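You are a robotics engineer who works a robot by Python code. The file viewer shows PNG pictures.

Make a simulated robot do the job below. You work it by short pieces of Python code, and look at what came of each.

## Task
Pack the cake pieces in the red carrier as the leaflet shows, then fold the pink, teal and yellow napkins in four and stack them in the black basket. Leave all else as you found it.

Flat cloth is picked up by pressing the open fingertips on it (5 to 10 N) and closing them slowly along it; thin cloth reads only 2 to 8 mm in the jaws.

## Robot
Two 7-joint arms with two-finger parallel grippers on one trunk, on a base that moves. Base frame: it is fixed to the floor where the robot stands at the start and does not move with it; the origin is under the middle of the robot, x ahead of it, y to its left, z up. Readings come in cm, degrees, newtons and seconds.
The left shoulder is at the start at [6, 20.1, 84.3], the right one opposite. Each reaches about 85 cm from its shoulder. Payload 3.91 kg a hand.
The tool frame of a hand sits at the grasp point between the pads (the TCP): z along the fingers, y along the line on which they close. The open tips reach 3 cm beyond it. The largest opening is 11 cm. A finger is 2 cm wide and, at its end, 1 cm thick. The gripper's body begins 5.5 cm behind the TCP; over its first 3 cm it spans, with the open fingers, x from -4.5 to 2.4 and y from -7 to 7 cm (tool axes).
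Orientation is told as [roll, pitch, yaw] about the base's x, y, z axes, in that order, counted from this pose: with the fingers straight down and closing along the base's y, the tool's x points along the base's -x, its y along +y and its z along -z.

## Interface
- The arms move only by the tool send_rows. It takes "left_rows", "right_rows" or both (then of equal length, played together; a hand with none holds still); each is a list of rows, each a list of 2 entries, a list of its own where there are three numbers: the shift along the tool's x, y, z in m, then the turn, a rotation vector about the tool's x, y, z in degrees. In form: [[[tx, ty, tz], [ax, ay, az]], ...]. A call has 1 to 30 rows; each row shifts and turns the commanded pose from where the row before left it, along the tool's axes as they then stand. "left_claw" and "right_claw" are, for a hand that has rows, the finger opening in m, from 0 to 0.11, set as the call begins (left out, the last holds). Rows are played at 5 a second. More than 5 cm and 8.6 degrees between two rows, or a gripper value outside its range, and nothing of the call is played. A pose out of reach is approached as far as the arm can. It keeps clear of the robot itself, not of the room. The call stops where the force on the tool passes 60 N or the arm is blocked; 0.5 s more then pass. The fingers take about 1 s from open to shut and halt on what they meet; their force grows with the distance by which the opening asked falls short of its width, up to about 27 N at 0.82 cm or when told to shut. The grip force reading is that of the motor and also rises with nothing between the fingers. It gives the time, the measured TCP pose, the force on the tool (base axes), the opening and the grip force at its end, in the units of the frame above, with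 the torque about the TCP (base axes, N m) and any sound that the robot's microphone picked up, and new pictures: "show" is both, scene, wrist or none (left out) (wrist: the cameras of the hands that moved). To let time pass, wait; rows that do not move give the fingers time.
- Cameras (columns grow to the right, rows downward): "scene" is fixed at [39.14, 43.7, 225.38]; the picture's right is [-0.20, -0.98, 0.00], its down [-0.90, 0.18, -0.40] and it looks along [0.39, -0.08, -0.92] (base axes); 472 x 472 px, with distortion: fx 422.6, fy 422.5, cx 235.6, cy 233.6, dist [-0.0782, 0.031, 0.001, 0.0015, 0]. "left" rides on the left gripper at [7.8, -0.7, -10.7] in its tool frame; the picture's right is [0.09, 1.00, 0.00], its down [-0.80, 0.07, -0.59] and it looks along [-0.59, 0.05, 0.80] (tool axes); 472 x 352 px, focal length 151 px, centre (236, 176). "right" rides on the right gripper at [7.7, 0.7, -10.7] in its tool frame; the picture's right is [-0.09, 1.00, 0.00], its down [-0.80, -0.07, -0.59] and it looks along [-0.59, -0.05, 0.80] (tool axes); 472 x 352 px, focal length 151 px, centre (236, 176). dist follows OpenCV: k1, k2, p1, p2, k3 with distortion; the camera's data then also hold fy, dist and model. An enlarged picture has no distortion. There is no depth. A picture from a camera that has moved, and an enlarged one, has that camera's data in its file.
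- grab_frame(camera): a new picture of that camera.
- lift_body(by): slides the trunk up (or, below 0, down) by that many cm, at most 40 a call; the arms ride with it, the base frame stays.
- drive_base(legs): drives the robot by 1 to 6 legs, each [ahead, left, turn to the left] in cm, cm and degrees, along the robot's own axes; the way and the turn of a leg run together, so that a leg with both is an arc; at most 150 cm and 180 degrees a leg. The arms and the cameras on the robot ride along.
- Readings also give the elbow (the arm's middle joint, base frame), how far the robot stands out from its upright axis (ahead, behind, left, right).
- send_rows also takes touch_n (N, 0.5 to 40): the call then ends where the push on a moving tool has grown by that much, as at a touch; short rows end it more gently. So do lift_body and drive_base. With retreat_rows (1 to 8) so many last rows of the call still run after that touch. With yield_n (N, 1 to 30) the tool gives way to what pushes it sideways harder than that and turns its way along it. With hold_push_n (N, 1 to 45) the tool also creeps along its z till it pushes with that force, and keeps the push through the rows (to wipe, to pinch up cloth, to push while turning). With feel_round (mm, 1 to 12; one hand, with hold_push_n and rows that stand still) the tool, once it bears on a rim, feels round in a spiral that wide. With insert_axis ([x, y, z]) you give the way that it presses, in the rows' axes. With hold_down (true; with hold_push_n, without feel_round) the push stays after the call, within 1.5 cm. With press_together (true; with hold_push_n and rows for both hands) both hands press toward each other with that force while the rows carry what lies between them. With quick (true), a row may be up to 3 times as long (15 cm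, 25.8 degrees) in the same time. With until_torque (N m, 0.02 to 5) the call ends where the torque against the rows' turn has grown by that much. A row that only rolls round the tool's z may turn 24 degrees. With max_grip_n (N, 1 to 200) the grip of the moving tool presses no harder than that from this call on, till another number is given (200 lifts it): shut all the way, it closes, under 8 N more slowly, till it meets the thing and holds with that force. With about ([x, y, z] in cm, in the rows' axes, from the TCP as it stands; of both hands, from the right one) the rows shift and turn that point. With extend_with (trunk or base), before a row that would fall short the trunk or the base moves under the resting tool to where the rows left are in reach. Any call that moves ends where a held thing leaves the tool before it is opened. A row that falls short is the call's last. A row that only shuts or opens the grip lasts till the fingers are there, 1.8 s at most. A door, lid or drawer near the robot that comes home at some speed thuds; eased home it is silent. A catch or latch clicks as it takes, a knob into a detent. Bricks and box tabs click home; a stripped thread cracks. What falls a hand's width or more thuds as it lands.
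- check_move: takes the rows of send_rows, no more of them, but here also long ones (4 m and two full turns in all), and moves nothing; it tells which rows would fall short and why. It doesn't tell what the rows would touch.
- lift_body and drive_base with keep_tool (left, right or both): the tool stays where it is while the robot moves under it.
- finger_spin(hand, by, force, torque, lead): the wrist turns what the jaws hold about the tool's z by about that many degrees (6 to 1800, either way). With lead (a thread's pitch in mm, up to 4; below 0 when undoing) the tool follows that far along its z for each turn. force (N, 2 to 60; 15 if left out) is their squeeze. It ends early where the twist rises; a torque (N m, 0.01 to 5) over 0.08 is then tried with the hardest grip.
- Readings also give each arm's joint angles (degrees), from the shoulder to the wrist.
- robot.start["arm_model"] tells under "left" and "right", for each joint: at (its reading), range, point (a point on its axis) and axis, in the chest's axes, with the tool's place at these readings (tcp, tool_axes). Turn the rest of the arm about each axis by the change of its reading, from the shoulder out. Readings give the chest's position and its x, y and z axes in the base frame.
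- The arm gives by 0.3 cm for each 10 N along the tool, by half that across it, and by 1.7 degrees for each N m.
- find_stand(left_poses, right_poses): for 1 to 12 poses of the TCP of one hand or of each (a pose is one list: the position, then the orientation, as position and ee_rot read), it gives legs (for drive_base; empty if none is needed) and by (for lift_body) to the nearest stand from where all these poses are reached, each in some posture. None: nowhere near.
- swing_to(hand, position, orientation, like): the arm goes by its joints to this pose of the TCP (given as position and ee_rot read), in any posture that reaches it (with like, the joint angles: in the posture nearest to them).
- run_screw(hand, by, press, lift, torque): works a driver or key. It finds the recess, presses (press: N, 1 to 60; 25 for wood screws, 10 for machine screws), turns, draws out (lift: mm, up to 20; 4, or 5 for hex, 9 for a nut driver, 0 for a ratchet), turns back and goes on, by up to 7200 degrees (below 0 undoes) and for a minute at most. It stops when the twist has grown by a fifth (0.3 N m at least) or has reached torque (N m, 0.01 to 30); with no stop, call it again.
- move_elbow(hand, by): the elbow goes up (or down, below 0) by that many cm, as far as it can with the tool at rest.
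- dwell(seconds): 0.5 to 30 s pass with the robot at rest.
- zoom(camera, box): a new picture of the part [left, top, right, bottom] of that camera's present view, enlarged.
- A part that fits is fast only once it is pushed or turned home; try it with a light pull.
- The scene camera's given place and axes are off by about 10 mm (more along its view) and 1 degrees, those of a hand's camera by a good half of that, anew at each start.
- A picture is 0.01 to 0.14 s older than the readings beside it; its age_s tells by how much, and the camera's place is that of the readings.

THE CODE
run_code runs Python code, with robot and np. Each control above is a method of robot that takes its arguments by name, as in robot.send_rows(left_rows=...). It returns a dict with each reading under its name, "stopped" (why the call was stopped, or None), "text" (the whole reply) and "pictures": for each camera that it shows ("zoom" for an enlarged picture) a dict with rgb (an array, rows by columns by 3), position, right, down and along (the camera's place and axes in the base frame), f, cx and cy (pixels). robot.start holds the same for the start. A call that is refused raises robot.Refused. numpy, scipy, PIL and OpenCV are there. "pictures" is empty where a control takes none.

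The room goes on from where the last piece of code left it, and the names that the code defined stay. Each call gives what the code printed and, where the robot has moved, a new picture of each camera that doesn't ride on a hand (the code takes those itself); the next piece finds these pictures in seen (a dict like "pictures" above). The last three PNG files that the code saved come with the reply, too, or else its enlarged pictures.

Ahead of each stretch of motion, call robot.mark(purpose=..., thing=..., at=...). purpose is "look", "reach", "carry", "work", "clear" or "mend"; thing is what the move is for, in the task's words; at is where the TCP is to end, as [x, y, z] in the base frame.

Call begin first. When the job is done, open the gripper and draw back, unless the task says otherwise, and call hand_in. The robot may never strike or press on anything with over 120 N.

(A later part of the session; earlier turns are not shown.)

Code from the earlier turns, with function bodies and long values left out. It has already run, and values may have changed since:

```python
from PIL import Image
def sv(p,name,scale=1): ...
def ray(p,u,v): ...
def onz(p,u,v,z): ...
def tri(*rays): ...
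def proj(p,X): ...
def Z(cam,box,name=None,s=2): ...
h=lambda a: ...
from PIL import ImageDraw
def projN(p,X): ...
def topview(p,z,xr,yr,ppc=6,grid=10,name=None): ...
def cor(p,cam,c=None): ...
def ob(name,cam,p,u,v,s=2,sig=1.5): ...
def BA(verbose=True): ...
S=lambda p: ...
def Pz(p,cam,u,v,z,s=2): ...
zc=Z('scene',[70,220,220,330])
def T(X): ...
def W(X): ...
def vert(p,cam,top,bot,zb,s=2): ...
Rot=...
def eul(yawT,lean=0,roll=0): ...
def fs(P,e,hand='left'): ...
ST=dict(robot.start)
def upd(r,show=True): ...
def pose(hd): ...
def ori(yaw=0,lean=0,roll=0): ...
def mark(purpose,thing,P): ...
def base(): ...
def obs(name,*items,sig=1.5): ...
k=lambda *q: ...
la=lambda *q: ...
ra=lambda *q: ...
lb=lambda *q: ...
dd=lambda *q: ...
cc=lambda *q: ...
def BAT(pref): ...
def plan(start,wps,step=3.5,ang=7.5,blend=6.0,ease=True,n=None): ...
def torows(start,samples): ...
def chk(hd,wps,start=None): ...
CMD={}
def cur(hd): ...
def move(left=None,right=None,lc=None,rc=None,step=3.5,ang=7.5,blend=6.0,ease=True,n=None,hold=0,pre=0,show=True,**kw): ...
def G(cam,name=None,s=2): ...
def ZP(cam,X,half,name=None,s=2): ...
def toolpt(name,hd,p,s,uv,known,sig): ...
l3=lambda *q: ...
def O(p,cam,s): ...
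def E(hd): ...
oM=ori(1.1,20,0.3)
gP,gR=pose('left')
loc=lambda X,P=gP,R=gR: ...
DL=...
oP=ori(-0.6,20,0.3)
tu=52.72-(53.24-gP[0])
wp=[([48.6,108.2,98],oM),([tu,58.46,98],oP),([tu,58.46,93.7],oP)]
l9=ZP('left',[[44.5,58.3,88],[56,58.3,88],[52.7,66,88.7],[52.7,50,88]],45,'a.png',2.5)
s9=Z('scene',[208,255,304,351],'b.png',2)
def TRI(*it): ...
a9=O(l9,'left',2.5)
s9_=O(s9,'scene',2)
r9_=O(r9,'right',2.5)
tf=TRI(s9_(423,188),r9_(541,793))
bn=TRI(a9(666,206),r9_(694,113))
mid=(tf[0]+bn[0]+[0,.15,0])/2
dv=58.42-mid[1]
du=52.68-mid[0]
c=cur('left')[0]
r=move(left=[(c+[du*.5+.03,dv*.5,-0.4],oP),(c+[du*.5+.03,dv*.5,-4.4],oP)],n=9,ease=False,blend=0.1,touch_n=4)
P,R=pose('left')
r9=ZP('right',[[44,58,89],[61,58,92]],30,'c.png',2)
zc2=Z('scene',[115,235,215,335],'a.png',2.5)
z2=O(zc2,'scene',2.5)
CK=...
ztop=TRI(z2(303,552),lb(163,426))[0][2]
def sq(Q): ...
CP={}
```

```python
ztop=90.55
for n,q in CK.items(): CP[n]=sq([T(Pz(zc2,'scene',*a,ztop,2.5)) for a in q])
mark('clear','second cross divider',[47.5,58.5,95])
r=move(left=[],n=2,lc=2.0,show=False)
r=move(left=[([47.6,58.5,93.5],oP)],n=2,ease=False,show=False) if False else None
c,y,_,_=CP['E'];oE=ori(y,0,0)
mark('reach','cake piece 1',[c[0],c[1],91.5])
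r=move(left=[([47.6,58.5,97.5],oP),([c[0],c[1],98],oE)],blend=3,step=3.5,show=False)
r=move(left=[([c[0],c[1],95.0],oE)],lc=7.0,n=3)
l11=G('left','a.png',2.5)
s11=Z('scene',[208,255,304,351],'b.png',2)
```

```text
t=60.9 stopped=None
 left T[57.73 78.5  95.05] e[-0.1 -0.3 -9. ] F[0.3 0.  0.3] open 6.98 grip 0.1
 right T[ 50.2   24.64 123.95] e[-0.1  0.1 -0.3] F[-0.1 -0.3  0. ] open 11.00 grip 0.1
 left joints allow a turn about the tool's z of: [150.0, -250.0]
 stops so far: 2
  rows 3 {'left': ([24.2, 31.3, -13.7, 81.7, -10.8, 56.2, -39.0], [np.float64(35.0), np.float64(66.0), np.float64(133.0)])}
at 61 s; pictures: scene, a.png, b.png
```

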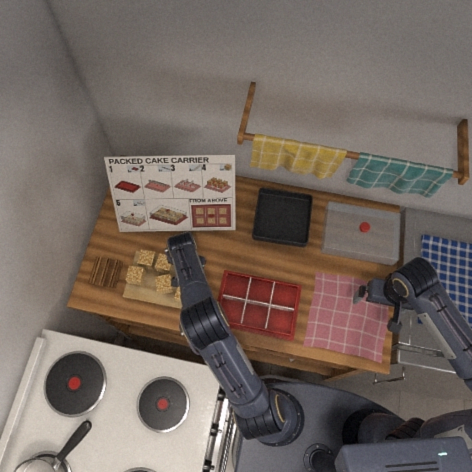

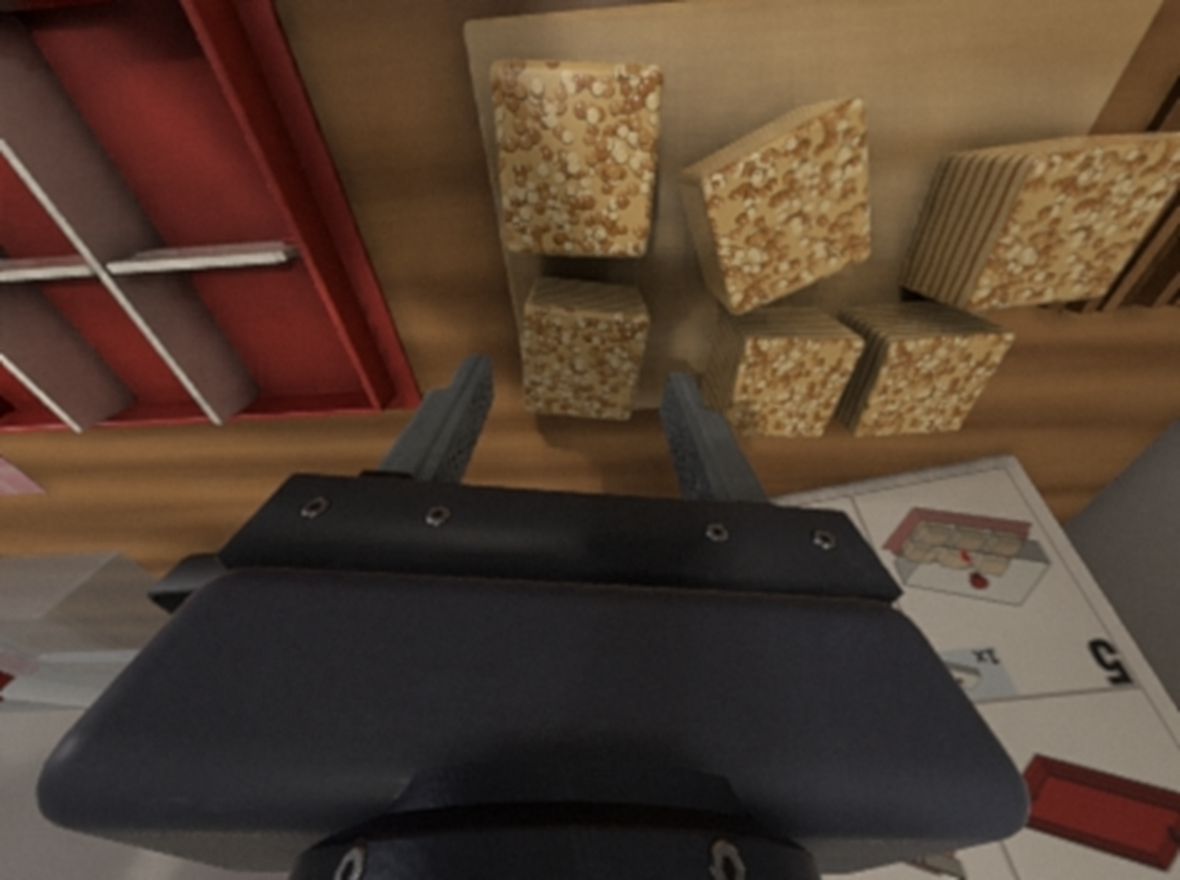

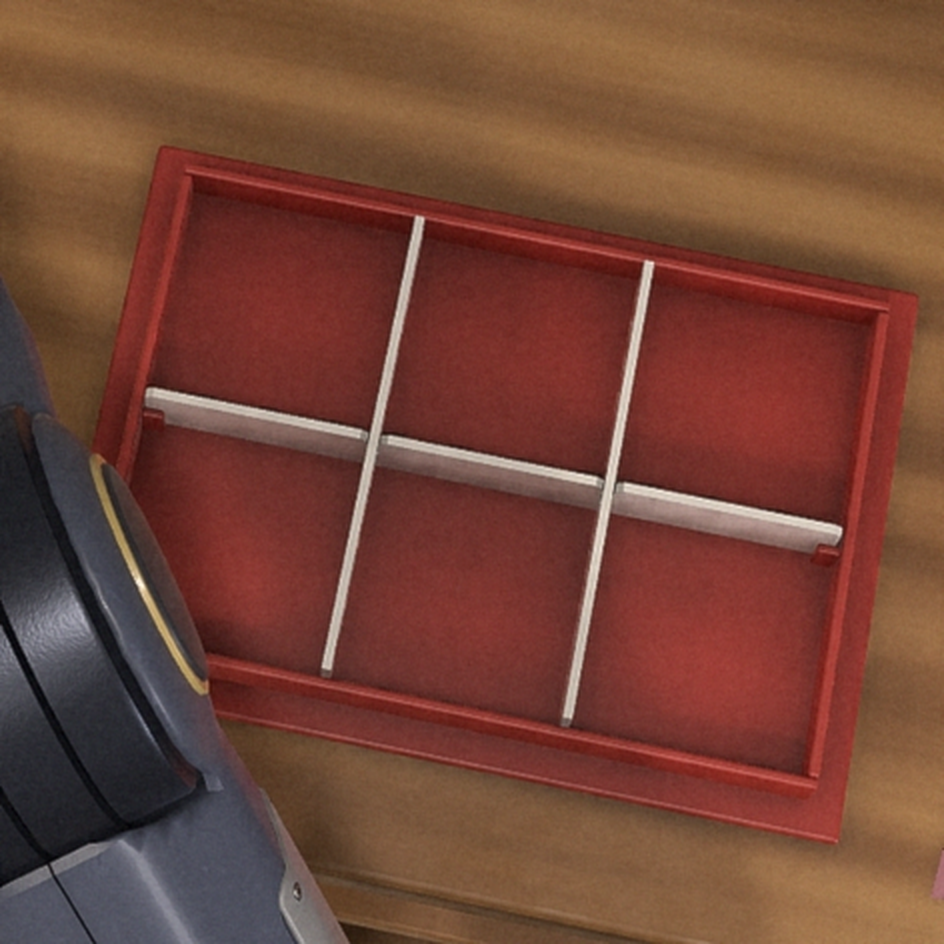

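```python
a11=O(l11,'left',2.5)
LK=dict(E=[(629,419),(524,414),(521,314),(650,320)],F=[(645,257),(503,251),(488,66),(664,66)],D=[(872,260),(732,316),(699,178),(864,98)],C=[(822,436),(728,433),(742,335),(866,340)],B=[(961,431),(852,436),(876,337),(1013,334)])
for n in LK:
    Q=[TRI(z2(*a),a11(*b)) for a,b in zip(CK[n],LK[n])]
    print(n,sq([q[0] for q in Q]),[round(q[0][2],2) for q in Q],[q[1][0] for q in Q],'| scene',CP[n][:2],'| left',sq([T(Pz(l11,'left',*a,ztop,2.5)) for a in LK[n]])[:2])
print('board',TRI(z2(928,890),a11(464,22)))
```

```text
E (array([57.6 , 78.53, 91.15]), np.float64(-8.24134762495509), np.float64(5.297313893369013), np.float64(5.062511416172611)) [np.float64(90.53), np.float64(90.97), np.float64(91.43), np.float64(91.66)] [np.float64(0.02), np.float64(0.0), np.float64(0.16), np.float64(0.04)] | scene (array([57.72, 78.62, 90.55]), np.float64(-9.059565847864386)) | left (array([57.88, 78.5 , 90.55]), np.float64(-7.913202515462154))
F (array([50.46, 78.94, 91.09]), np.float64(-5.172993663717032), np.float64(5.006990569133956), np.float64(5.080736503279825)) [np.float64(91.23), np.float64(91.71), np.float64(90.7), np.float64(90.72)] [np.float64(0.01), np.float64(0.09), np.float64(0.08), np.float64(0.03)] | scene (array([50.6 , 79.05, 90.55]), np.float64(-4.204247064094137)) | left (array([50.52, 78.88, 90.55]), np.float64(-5.157662977380648))
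D (array([52.55, 86.51, 90.42]), np.float64(22.270376720147212), np.float64(5.335446400679568), np.float64(5.188276649908045)) [np.float64(90.65), np.float64(89.77), np.float64(90.9), np.float64(90.38)] [np.float64(0.01), np.float64(0.02), np.float64(0.02), np.float64(0.02)] | scene (array([52.51, 86.48, 90.55]), np.float64(21.77665268685884)) | left (array([52.49, 86.45, 90.55]), np.float64(21.03890728286667))
C (array([59.67, 88.23, 90.19]), np.float64(-3.3241965909052684), np.float64(5.009983871643214), np.float64(4.905987096832539)) [np.float64(90.65), np.float64(90.39), np.float64(89.14), np.float64(90.59)] [np.float64(0.07), np.float64(0.21), np.float64(0.0), np.float64(0.0)] | scene (array([59.61, 88.1 , 90.55]), np.float64(-4.319532792778901)) | left (array([59.49, 88.16, 90.55]), np.float64(-3.3097758361078724))
B (array([59.92, 94.65, 90.27]), np.float64(2.5199313277165714), np.float64(5.017572713755336), np.float64(4.857679256521898)) [np.float64(90.94), np.float64(90.38), np.float64(89.11), np.float64(90.64)] [np.float64(0.07), np.float64(0.04), np.float64(0.02), np.float64(0.1)] | scene (array([59.84, 94.57, 90.55]), np.float64(1.719982488299233)) | left (array([59.82, 94.49, 90.55]), np.float64(2.8492484495802457))
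board (array([46.01, 75.08, 86.07]), array([0.04, 0.04]))
at 61 s; pictures: none, as the robot has not moved
```

```python
CG=dict(E=(57.72,78.55,-8.5),F=(50.55,78.96,-4.7),D=(52.5,86.47,21.6),C=(59.58,88.14,-3.7),B=(59.85,94.55,2.2),A=(CP['A'][0][0],CP['A'][0][1],3.3))
ZG=91.7
u,v,y=CG['E']
r=move(left=[([u,v,ZG],ori(y))],n=3,show=False)
r=move(left=[],n=3,lc=0,max_grip_n=3)
l12=G('left','a.png',2)
```

```text
t=63.9 stopped=None
 left T[57.74 78.44 91.7 ] e[-0.  -0.1 -8.6] F[-0.4  0.6  1. ] open 4.91 grip 2.1
 right T[ 50.21  24.65 123.95] e[-0.1  0.1 -0.3] F[-0.  -0.2  0. ] open 11.00 grip 0.0
 left_mean force: [0.22, 0.3, 0.24]
 right_mean force: [-0.17, -0.17, -0.05]
 left joints allow a turn about the tool's z of: [150.0, -250.0]
 stops so far: 2
  rows 3 {'left': ([25.3, 34.6, -13.8, 82.7, -10.6, 51.9, -38.5], [np.float64(36.0), np.float64(66.0), np.float64(132.0)])}
at 64 s; pictures: scene, a.png
```

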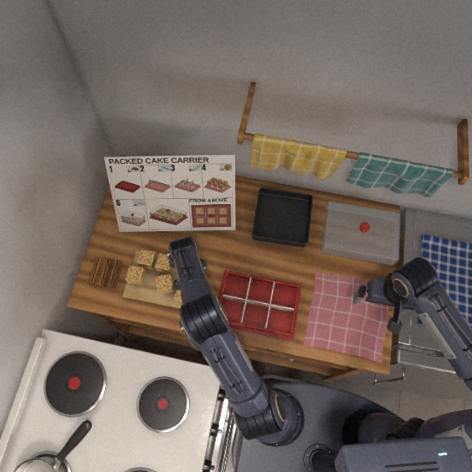

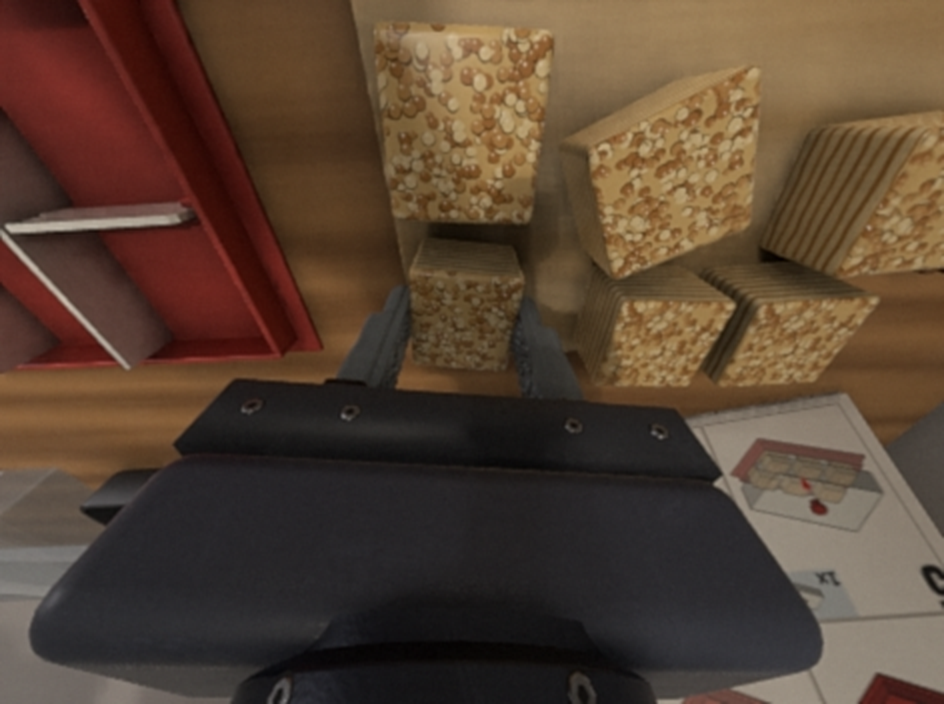

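```python
CELL=dict(E=(56.75,46.12),D=(48.6,46.18),F=(56.85,62.6),A=(48.7,62.66),C=(56.95,54.38),B=(48.5,54.45))
def carry(n,i,yaw):
    u,v,y=CG[n];U,V=CELL[n]
    mark('carry','cake piece %d'%i,[U,V,91.1])
    r=move(left=[([u,v,99],ori(y)),([U,V,99],ori(yaw)),([U,V,92.0],ori(yaw))],blend=3,step=3.2)
    return r
r=carry('E',1,-0.4)
assert r['stopped'] is None
U,V=CELL['E']
r=move(left=[([U,V,90.7],ori(-0.4))],n=5,ease=False,touch_n=2)
l12=G('left','a.png',2)
r9=ZP('right',[[44,44,89],[61,58,92]],30,'c.png',2)
```

```text
t=65.8 stopped=stopped in row 7 (left hand): the held thing left the tool; the commanded pose is now the measured one
 left T[57.42 67.62 99.06] e[ 0.1  0.  -5.8] F[0.  0.  0.2] open 4.12 grip 0.0
 right T[ 50.22  24.64 123.94] e[-0.1  0.1 -0.3] F[ 0.  -0.3 -0.2] open 11.00 grip 0.1
 left joints allow a turn about the tool's z of: [170.0, -250.0]
 stops so far: 2
 stopped in row 7 (left hand): the held thing left the tool; the commanded pose is now the measured one
  rows 17 {'left': ([8.9, 22.9, -14.0, 94.5, -16.1, 56.6, -19.0], [np.float64(32.0), np.float64(62.0), np.float64(137.0)])}
Traceback (most recent call last):
  File "code40", line 9, in <module>
    assert r['stopped'] is None
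           ^^^^^^^^^^^^^^^^^^^^
AssertionError
at 66 s; pictures: scene
```

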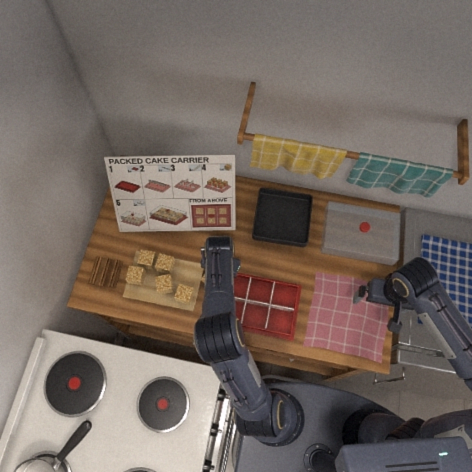

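```python
print(r['text'])
l12=G('left','a.png',2.5)
r9=ZP('right',[[44,60,89],[65,85,88]],30,'c.png',2.5)
sx=Z('scene',[150,225,260,335],'b.png',2)
```

```text
t: 65.8
left_position: [79.28, 39.81, 99.06]
left_ee_rot: [0.1, 0.0, -28.8]
left_contact_force: [0.0, 0.0, 0.2]
left_wrist_torque: [-0.02, 0.0, 0.01]
left_opening: 4.12
left_grip_force: 0.0
left_joint angles: [8.9, 22.9, -14.0, 94.5, -16.1, 56.6, -19.0]
left_elbow: [53.3, 44.2, 136.8]
right_position: [55.86, 3.06, 123.94]
right_ee_rot: [-0.1, 0.1, -23.3]
right_contact_force: [-0.1, -0.3, -0.2]
right_wrist_torque: [0.05, -0.02, 0.0]
right_opening: 11.0
right_grip_force: 0.1
right_joint angles: [-36.7, 18.5, 6.3, 77.9, -16.7, 97.4, 42.7]
right_elbow: [26.5, -7.3, 140.5]
left joints allow a turn about the tool's z of: [170.0, -250.0]
trunk travel left (down, up): [-52.6, 6.4]
robot x, y, heading: [22.86, 21.68, -23.4]
stands out: [50.0, 29.0, 45.0, 33.0]
chest position: [23.15, 21.59, 108.22]
chest axes: [[0.9188, -0.3947, -0.0017], [0.3947, 0.9188, -0.0009], [0.0019, 0.0001, 1.0]]
stops so far: 2
stopped in row 7 (left hand): the held thing left the tool; the commanded pose is now the measured one
at 68 s; pictures: a.png, c.png, b.png
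```

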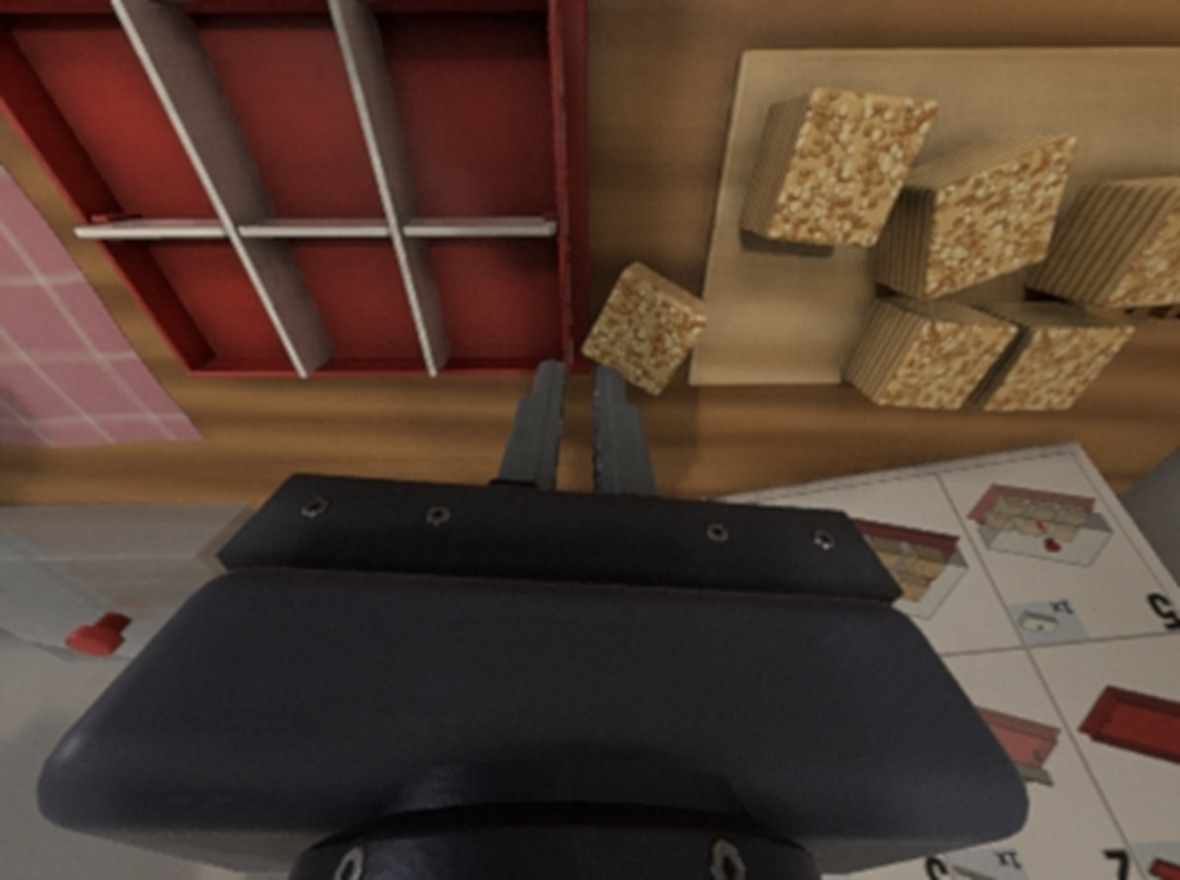

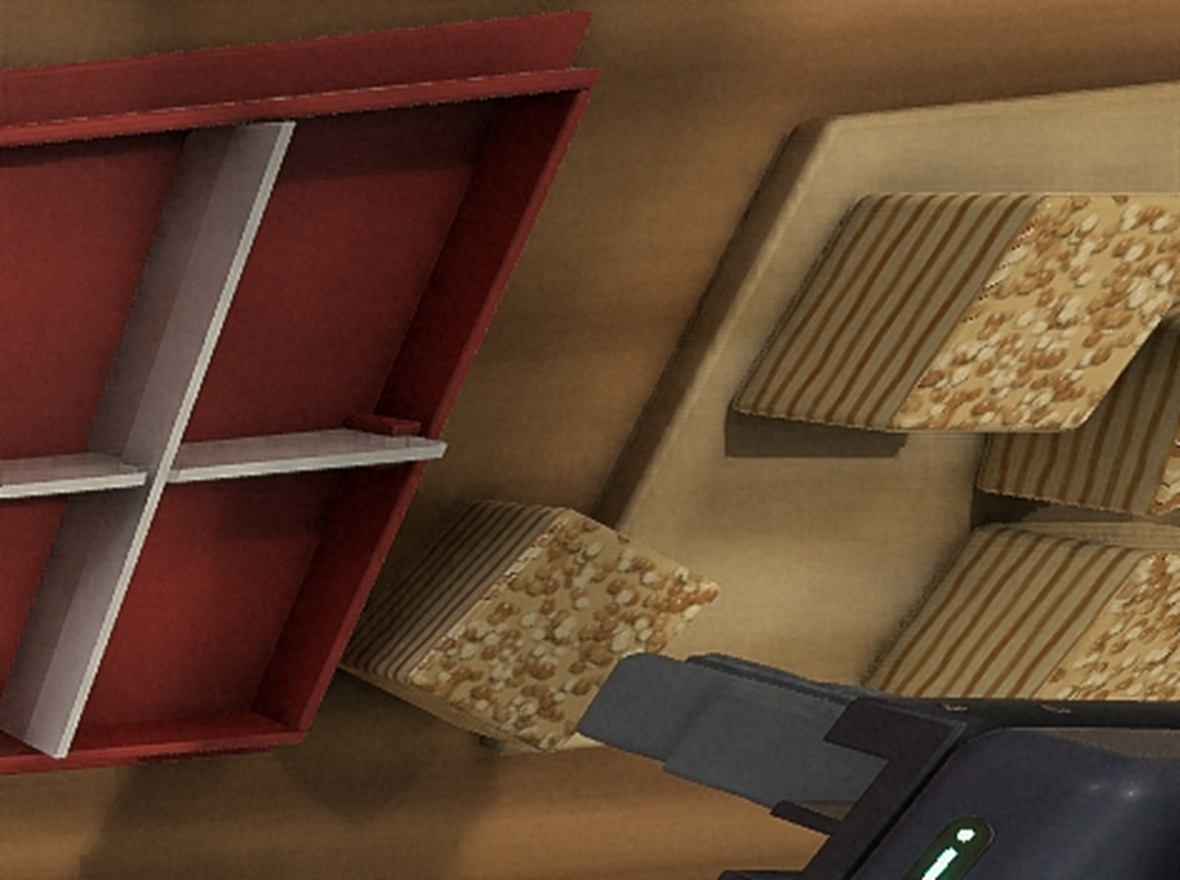

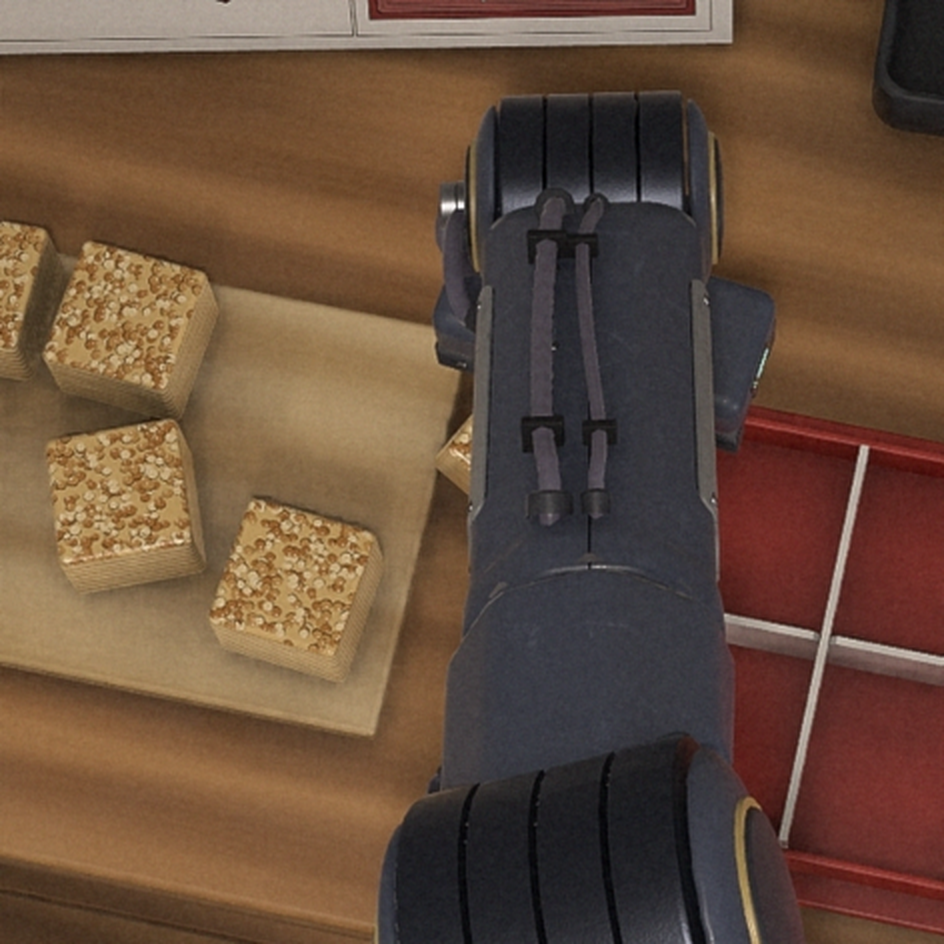

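```python
l13=ZP('left',[[55,68,89.5],[62,75,89.5]],35,'a.png',2.5)
a12=O(l12,'left',2.5);r9_=O(r9,'right',2.5)
Q=[TRI(a12(*a),r9_(*b)) for a,b in [((707,318),(719,592)),((657,395),(553,751)),((582,350),(408,684)),((634,264),(566,507))]]
print(Q);print(sq([q[0] for q in Q]))
print(TRI(a12(707,318),('scene',sx,2,(435,459))))
print(sq([T(Pz(l12,'left',*a,89.75,2.5)) for a in [(707,318),(657,395),(582,350),(634,264)]]))
```

```text
[(array([56.62, 74.16, 90.7 ]), array([0.13, 0.13])), (array([61.09, 72.03, 90.62]), array([0.01, 0.01])), (array([58.86, 67.62, 89.54]), array([0.16, 0.16])), (array([54.38, 70.39, 88.91]), array([0.13, 0.13]))]
(array([57.74, 71.05, 89.94]), np.float64(61.29975770383217), np.float64(4.874454676262835), np.float64(5.107729680485424))
(array([57.04, 74.93, 88.38]), array([0.24, 0.24]))
(array([57.76, 71.14, 89.75]), np.float64(59.40308133810403), np.float64(5.2131088598199185), np.float64(5.255840137581314))
at 68 s; pictures: a.png
```

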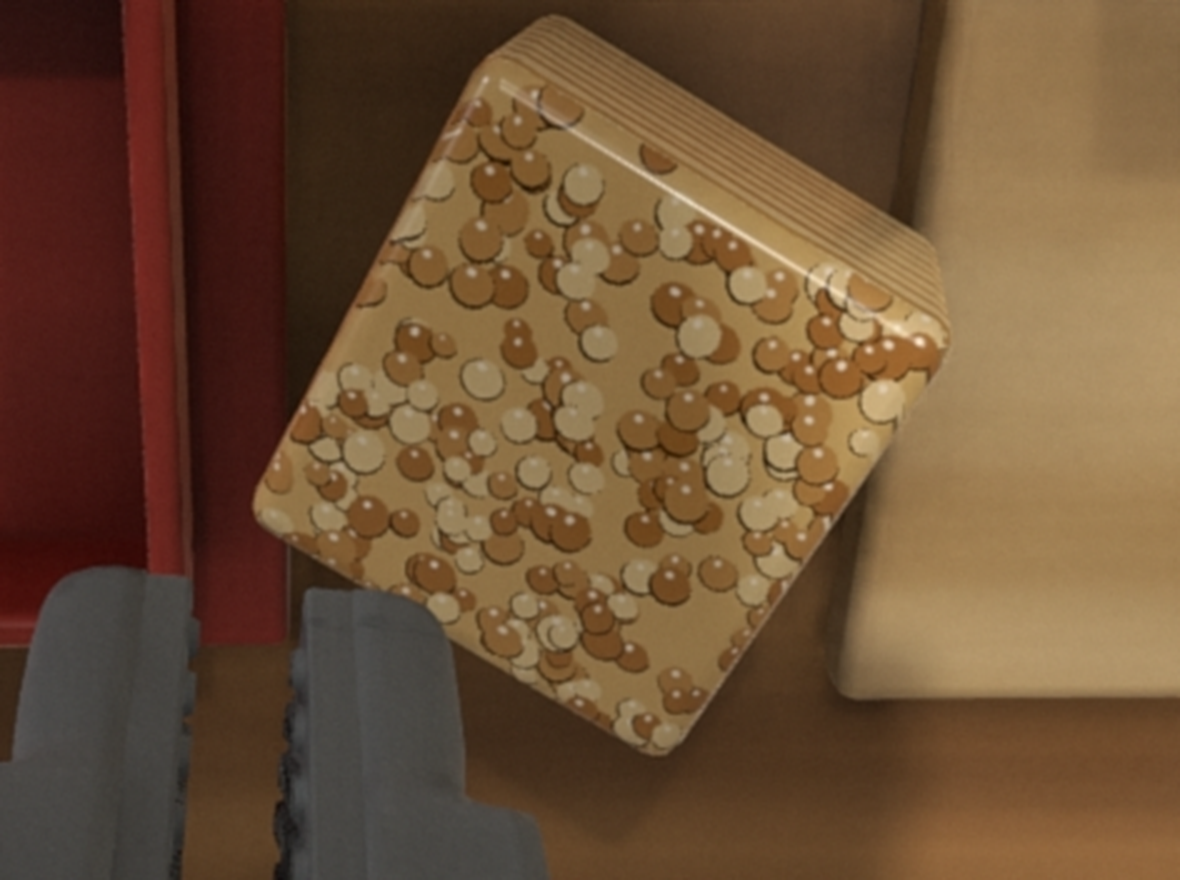

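```python
r13=ZP('right',[[58,71.5,88]],16,'a.png',2.5)
s13=ZP('scene',[[57,74,88]],12,'b.png',1.5)
```

```text
at 68 s; pictures: a.png, b.png
```

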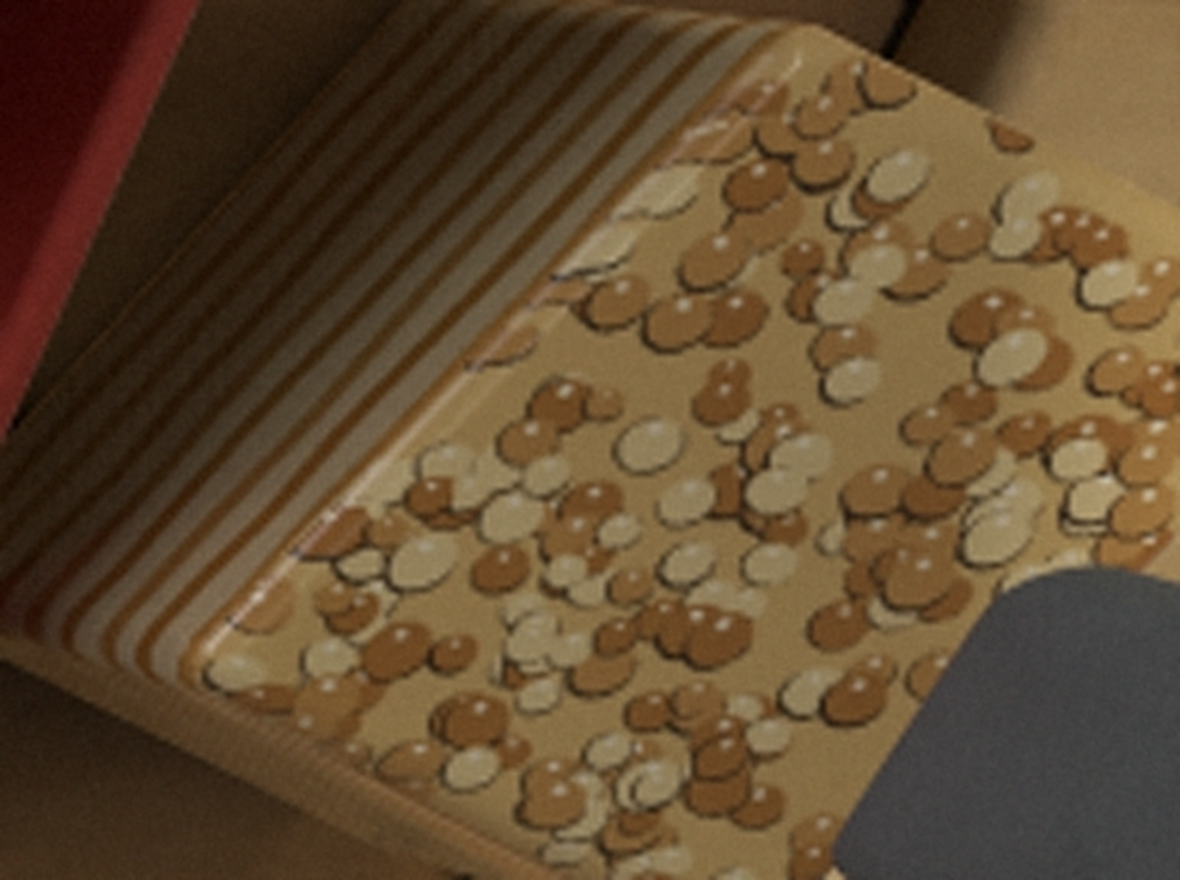

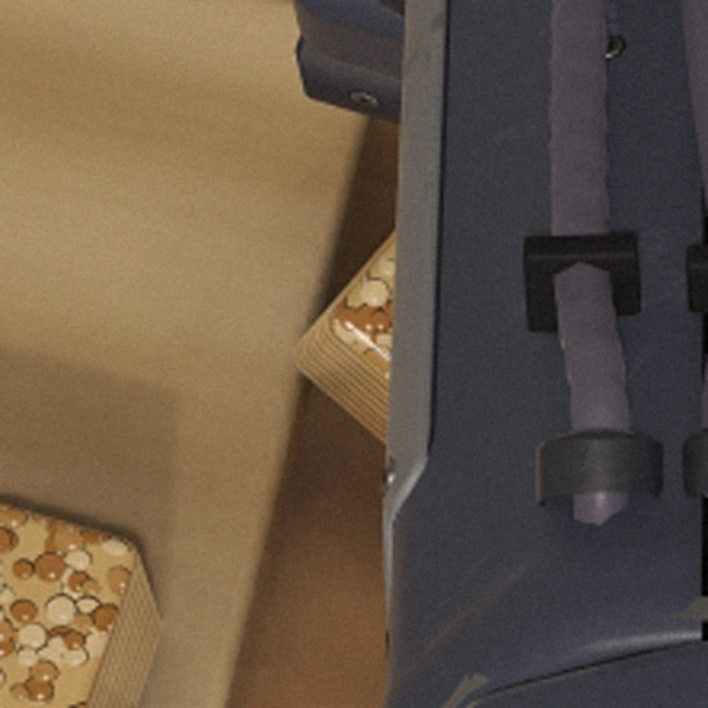

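```python
a13=O(l13,'left',2.5);b13=O(r13,'right',2.5)
M=[((483,379),(648,445)),((597,342),(851,379)),((584,184),(896,176)),((491,182),(755,186)),((747,285),(1108,283)),((699,336),(1010,356)),((364,452),(421,563)),((444,608),(470,768)),((671,583),(855,697)),((788,452),(1095,497)),((535,472),(688,563))]
Q=np.array([TRI(a13(*a),b13(*b))[0] for a,b in M]);print(Q)
c0=Q.mean(0);nrm=np.linalg.svd(Q-c0)[2][2];nrm*=np.sign(nrm[2]);print(nrm,np.degrees(np.arccos(nrm[2])))
def onplane(p,cam,u,v,s,c0,n):
    o,d=ray(cor(p,cam),(u+.5)/s-.5,(v+.5)/s-.5);o=T(o);d=T(d);return o+d*((c0-o)@n)/(d@n)
K=np.array([onplane(l13,'left',*a,2.5,c0,nrm) for a in [(968,345),(668,772),(243,520),(487,52)]]);print(K)
ce=K.mean(0);e1=(K[0]+K[1]-K[2]-K[3])/2;e2=(K[1]+K[2]-K[0]-K[3])/2;print(ce,e1,e2,np.linalg.norm(e1),np.linalg.norm(e2))
```

```text
[[57.32 69.97 89.93]
 [56.88 71.02 90.17]
 [55.49 70.82 89.92]
 [55.51 69.97 89.75]
 [56.27 72.34 90.4 ]
 [56.77 71.96 90.35]
 [58.13 68.81 89.77]
 [59.68 69.66 90.13]
 [59.19 71.9  90.61]
 [57.8  72.89 90.63]
 [58.19 70.51 90.17]]
[-0.11 -0.22  0.97] 14.290605849923708
[[56.67 74.35 90.88]
 [61.22 72.03 90.85]
 [58.92 67.57 89.57]
 [54.39 69.89 89.61]]
[57.8  70.96 90.23] [2.29 4.46 1.28] [ 4.54 -2.32 -0.03] 5.178104544862328 5.0948103390636215
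at 68 s; pictures: none, as the robot has not moved
```

```python
oG=ori(63,14.3,0);print(oG.apply([0,0,1]),oG.apply([0,1,0]))
g=ce+nrm*0.8
mark('mend','dropped cake piece',g)
CMD.pop('left',None)
r=move(left=[(g+nrm*6,oG),(g+nrm*3.2,oG)],lc=6.4,blend=2,step=3)
l14=ZP('left',[ce],60,'a.png',2)
P,R=pose('left');print(R.inv().apply(ce-P))
```

```text
[ 0.11  0.22 -0.97] [-0.89  0.45  0.  ]
t=71.2 stopped=None
 left T[57.37 70.05 94.06] e[  0.2 -14.4  63. ] F[ 0.  -0.3  0. ] open 6.39 grip 0.0
 right T[ 50.21  24.62 123.95] e[-0.1  0.1 -0.3] F[ 0.2 -0.4 -0.1] open 11.00 grip 0.1
 left joints allow a turn about the tool's z of: [250.0, -180.0]
 stops so far: 2
  rows 13 {'left': ([-6.2, 28.8, -35.1, 103.9, -20.4, 33.8, 54.7], [np.float64(35.0), np.float64(57.0), np.float64(137.0)])}
[-0.02  0.01  3.96]
at 71 s; pictures: scene, a.png
```

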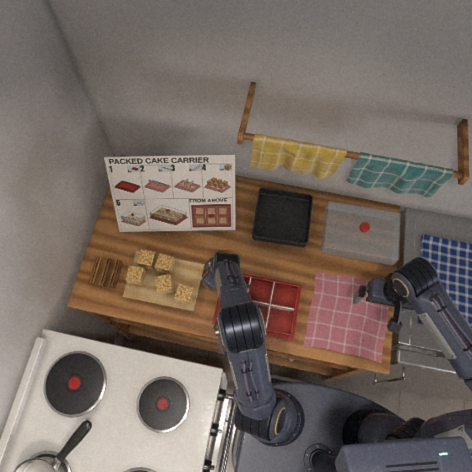

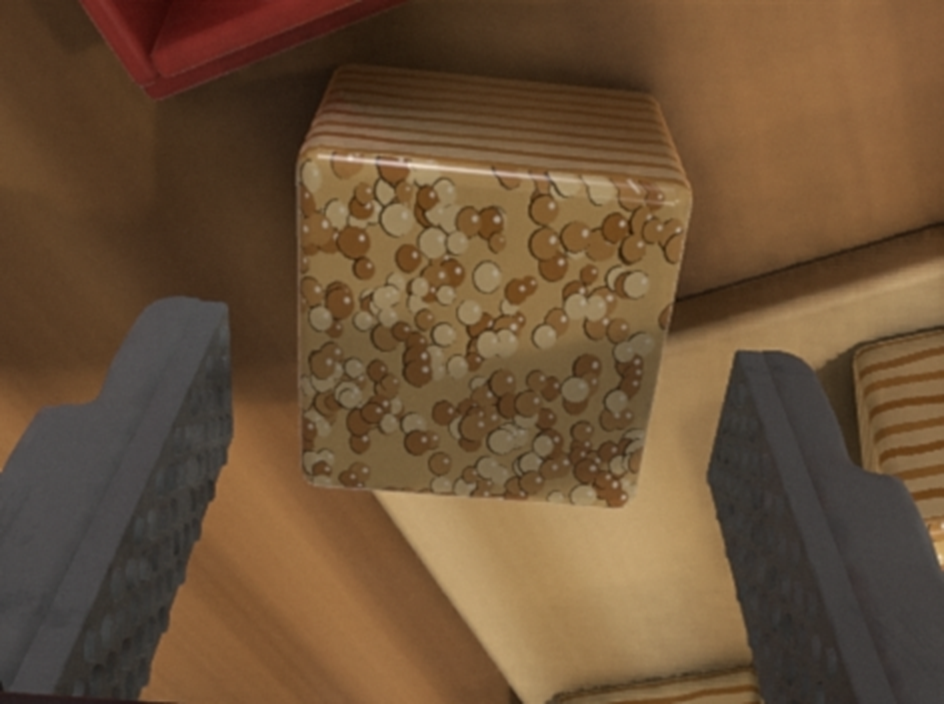

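```python
r=move(left=[(g-nrm*0.1,oG)],n=3,hold=2);F0=np.array(r['left_mean force'])
r=move(left=[],n=4,lc=0,max_grip_n=6)
l15=ZP('left',[ce],60,'a.png',2)
r=move(left=[(g+[0,0,1.8],oG)],n=3,hold=3);print('dF',np.array(r['left_mean force'])-F0,r['left_wrist_torque'])
l16=ZP('left',[ce+[0,0,1.8]],60,'b.png',2)
```

```text
t=72.3 stopped=None
 left T[57.8 70.8 90.9] e[  0.2 -14.4  62.9] F[0.1 0.  0.1] open 6.39 grip 0.0
 right T[ 50.2   24.61 123.95] e[-0.1  0.1 -0.3] F[ 0.  -0.5 -0.1] open 11.00 grip 0.2
 left_mean force: [0.14, 0.1, -0.2]
 right_mean force: [-0.15, -0.38, -0.1]
 left joints allow a turn about the tool's z of: [260.0, -180.0]
 stops so far: 2
  rows 5 {'left': ([-2.3, 33.4, -33.7, 103.0, -19.0, 29.2, 53.5], [np.float64(37.0), np.float64(58.0), np.float64(135.0)])}
t=74.4 stopped=None
 left T[57.69 70.79 90.94] e[  0.1 -14.3  62.9] F[ 0.1 -0.3  0.2] open 4.72 grip 4.8
 right T[ 50.21  24.6  123.95] e[-0.1  0.1 -0.3] F[-0.2 -0.4 -0.2] open 11.00 grip 0.1
 left_mean force: [0.07, 0.0, 0.12]
 right_mean force: [-0.16, -0.39, -0.06]
 left joints allow a turn about the tool's z of: [260.0, -180.0]
 stops so far: 2
  rows 4 {'left': ([-2.2, 33.2, -33.7, 103.2, -19.0, 29.2, 53.4], [np.float64(37.0), np.float64(58.0), np.float64(135.0)])}
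t=75.6 stopped=None
 left T[57.75 70.72 92.8 ] e[  0.1 -14.3  62.9] F[-0.3  0.1 -0.8] open 4.66 grip 3.9
 right T[ 50.21  24.62 123.95] e[-0.1  0.1 -0.3] F[ 0.  -0.5  0. ] open 11.00 grip 0.0
 left_mean force: [-0.04, 0.09, -0.7]
 right_mean force: [-0.13, -0.38, -0.08]
 left joints allow a turn about the tool's z of: [250.0, -180.0]
 stops so far: 2
  rows 6 {'left': ([-3.8, 30.8, -34.2, 102.8, -19.3, 32.1, 53.2], [np.float64(36.0), np.float64(58.0), np.float64(136.0)])}
dF [-0.18 -0.01 -0.5 ] [-0.04, -0.03, -0.02]
at 76 s; pictures: scene, a.png, b.png
```

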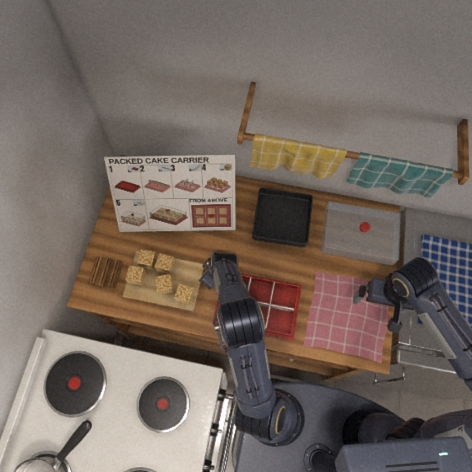

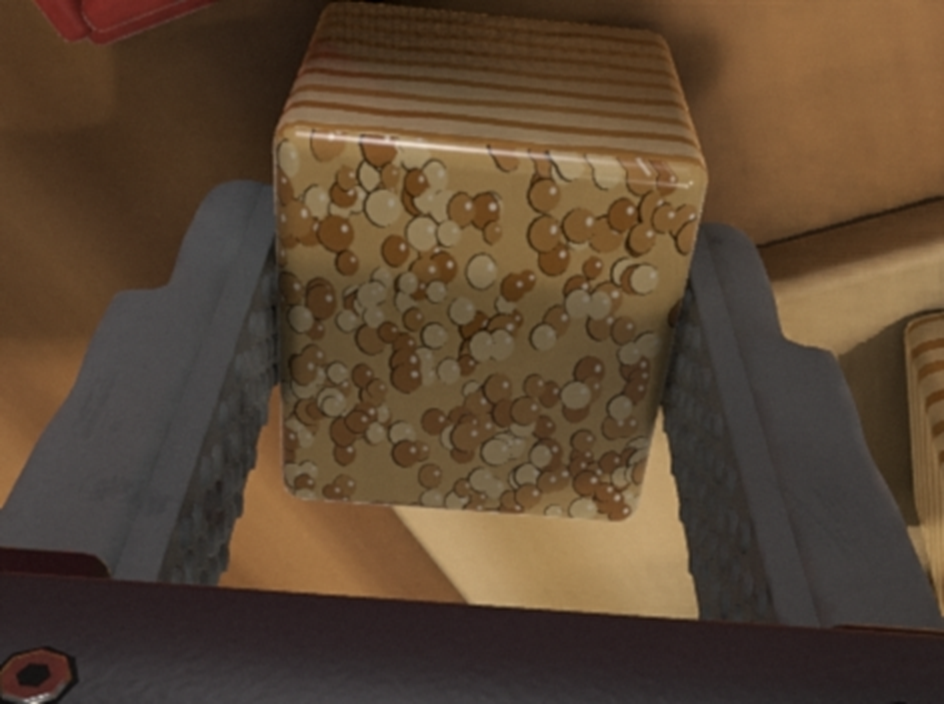

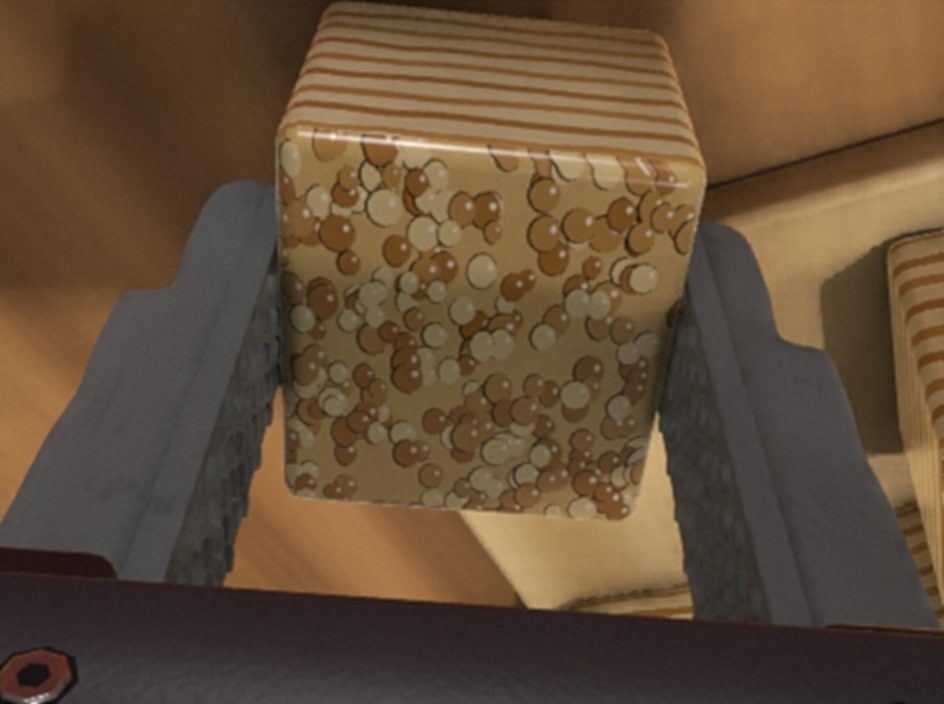

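```python
CELL=dict(E=(56.82,62.55),D=(48.6,46.18),F=(56.75,46.12),A=(48.7,62.66),C=(56.85,54.38),B=(48.6,54.45))
U,V=CELL['E'];oQ=ori(89.6)
mark('carry','cake piece 1',[U,V,90.8])
r=move(left=[([57.6,70.3,96.3],ori(66,10)),([U,V,96.3],oQ),([U,V,91.5],oQ)],blend=2,step=3)
assert r['stopped'] is None
r=move(left=[([U,V,90.3],oQ)],n=4,ease=False,touch_n=1.5)
l16=G('left','a.png',2)
r9=ZP('right',[[52,56,89],[61,67,92]],30,'c.png',2)
```

```text
t=77.8 stopped=None
 left T[56.8  62.51 91.49] e[-0.1 -0.2 89.7] F[-0.1 -0.1 -0.6] open 4.66 grip 3.9
 right T[ 50.21  24.6  123.95] e[-0.1  0.1 -0.3] F[-0.  -0.4  0.1] open 11.00 grip 0.1
 left joints allow a turn about the tool's z of: [280.0, -140.0]
 stops so far: 2
  rows 9 {'left': ([-7.3, 32.9, -32.1, 103.5, -3.4, 40.6, 72.9], [np.float64(37.0), np.float64(56.0), np.float64(136.0)])}
t=79.1 stopped=stopped in row 4 (left hand): the force on the tool changed by as much as was asked; the commanded pose now lies on the row's line, as far along as the tool got
 left T[56.83 62.52 90.91] e[-0.1 -0.2 89.7] F[ 0.2 -0.1 -0.8] open 4.66 grip 4.1
 right T[ 50.21  24.59 123.94] e[-0.1  0.1 -0.3] F[ 0.2 -0.4  0.1] open 11.00 grip 0.2
 left joints allow a turn about the tool's z of: [280.0, -140.0]
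 stops so far: 2
 stopped in row 4 (left hand): the force on the tool changed by as much as was asked; the commanded pose now lies on the row's line, as far along as the tool got
  rows 4 {'left': ([-6.7, 33.7, -31.9, 103.6, -3.1, 39.8, 72.6], [np.float64(37.0), np.float64(56.0), np.float64(135.0)])}
at 79 s; pictures: scene, a.png, c.png
```

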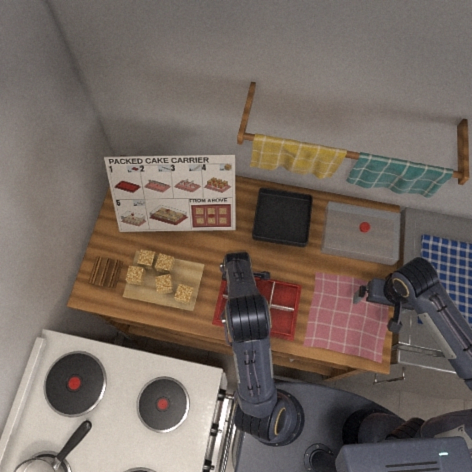

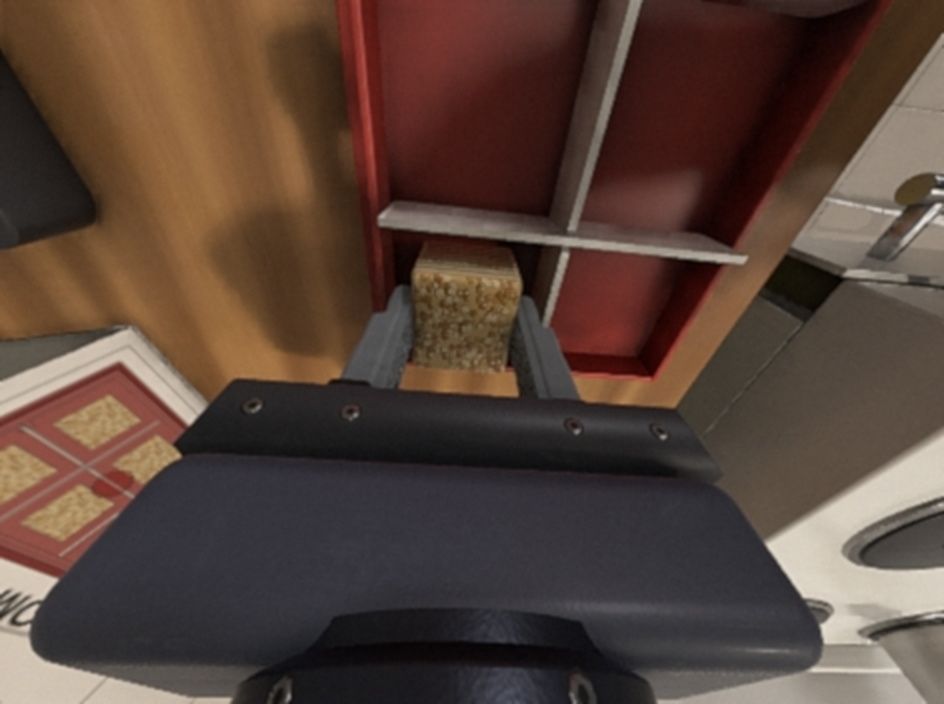

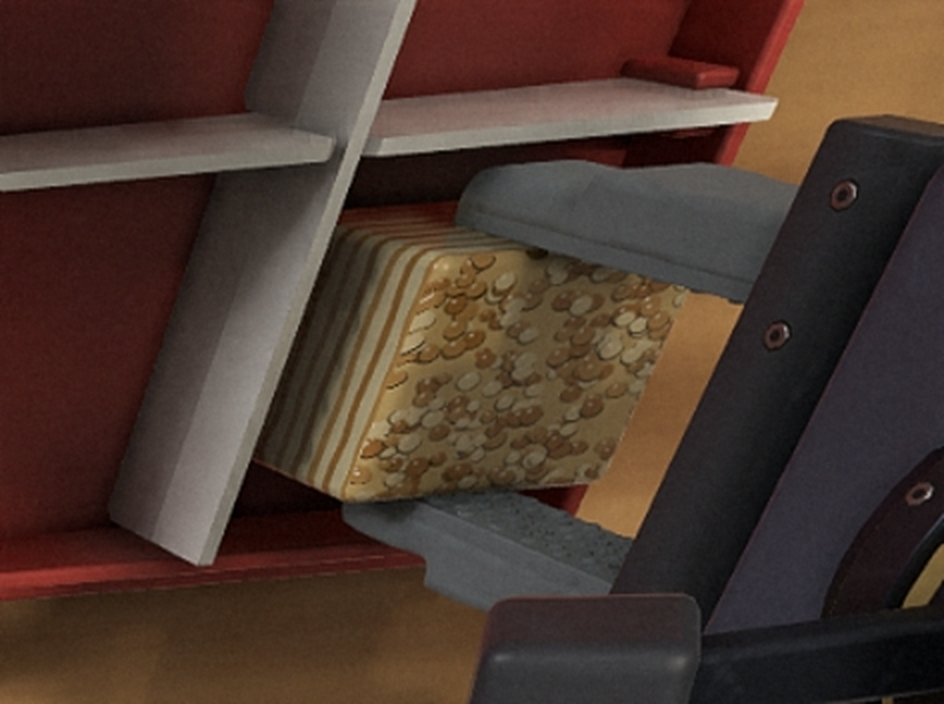

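```python
ZG=91.4
def release(i):
    P,R=pose('left');mark('clear','cake piece %d'%i,P+[0,0,5])
    return move(left=[(P+[0,0,4.6],R)],lc=5.55,pre=3,n=3,show=False)
def goto_cake(n,i,yaw,op=6.2,d=(0,0)):
    u,v,y=CG[n];u+=d[0];v+=d[1];P,R=cur('left')
    mark('reach','cake piece %d'%i,[u,v,ZG])
    r=move(left=[(P+(np.array([u,v,P[2]])-P)*.15+[0,0,1.5],R),([u,v,97],ori(yaw)),([u,v,94.5],ori(yaw))],lc=op,blend=2.5,step=3.8,show=False)
    return r
def check_cake(n,name='a.png'):
    u,v,y=CG[n];p=ZP('left',[[u,v,90.7]],60);im=Image.fromarray(p['rgb']).resize((944,704),Image.LANCZOS);d=ImageDraw.Draw(im)
    q=[projN(cor(p,'left'),W(np.array([u,v,90.7])+Rot.from_euler('z',y,degrees=True).apply([a*2.55,b*2.55,0])))*2+.5 for a,b in[(1,1),(1,-1),(-1,-1),(-1,1),(1,1)]]
    d.line([tuple(a) for a in q],fill=(0,255,0),width=1);im.save(name)
def grip():
    P,R=cur('left');m=pose('left')[0]
    return move(left=[],n=3,lc=0,max_grip_n=6)
release(1)
goto_cake('F',2,85.3)
print(E('left'))
check_cake('F')
r9=ZP('right',[[52,56,89],[61,67,92]],30,'c.png',2)
```

```text
(array([50.59, 79.08, 94.42]), array([ 0.2,  0. , 85.3]))
at 84 s; pictures: scene, a.png, c.png
```

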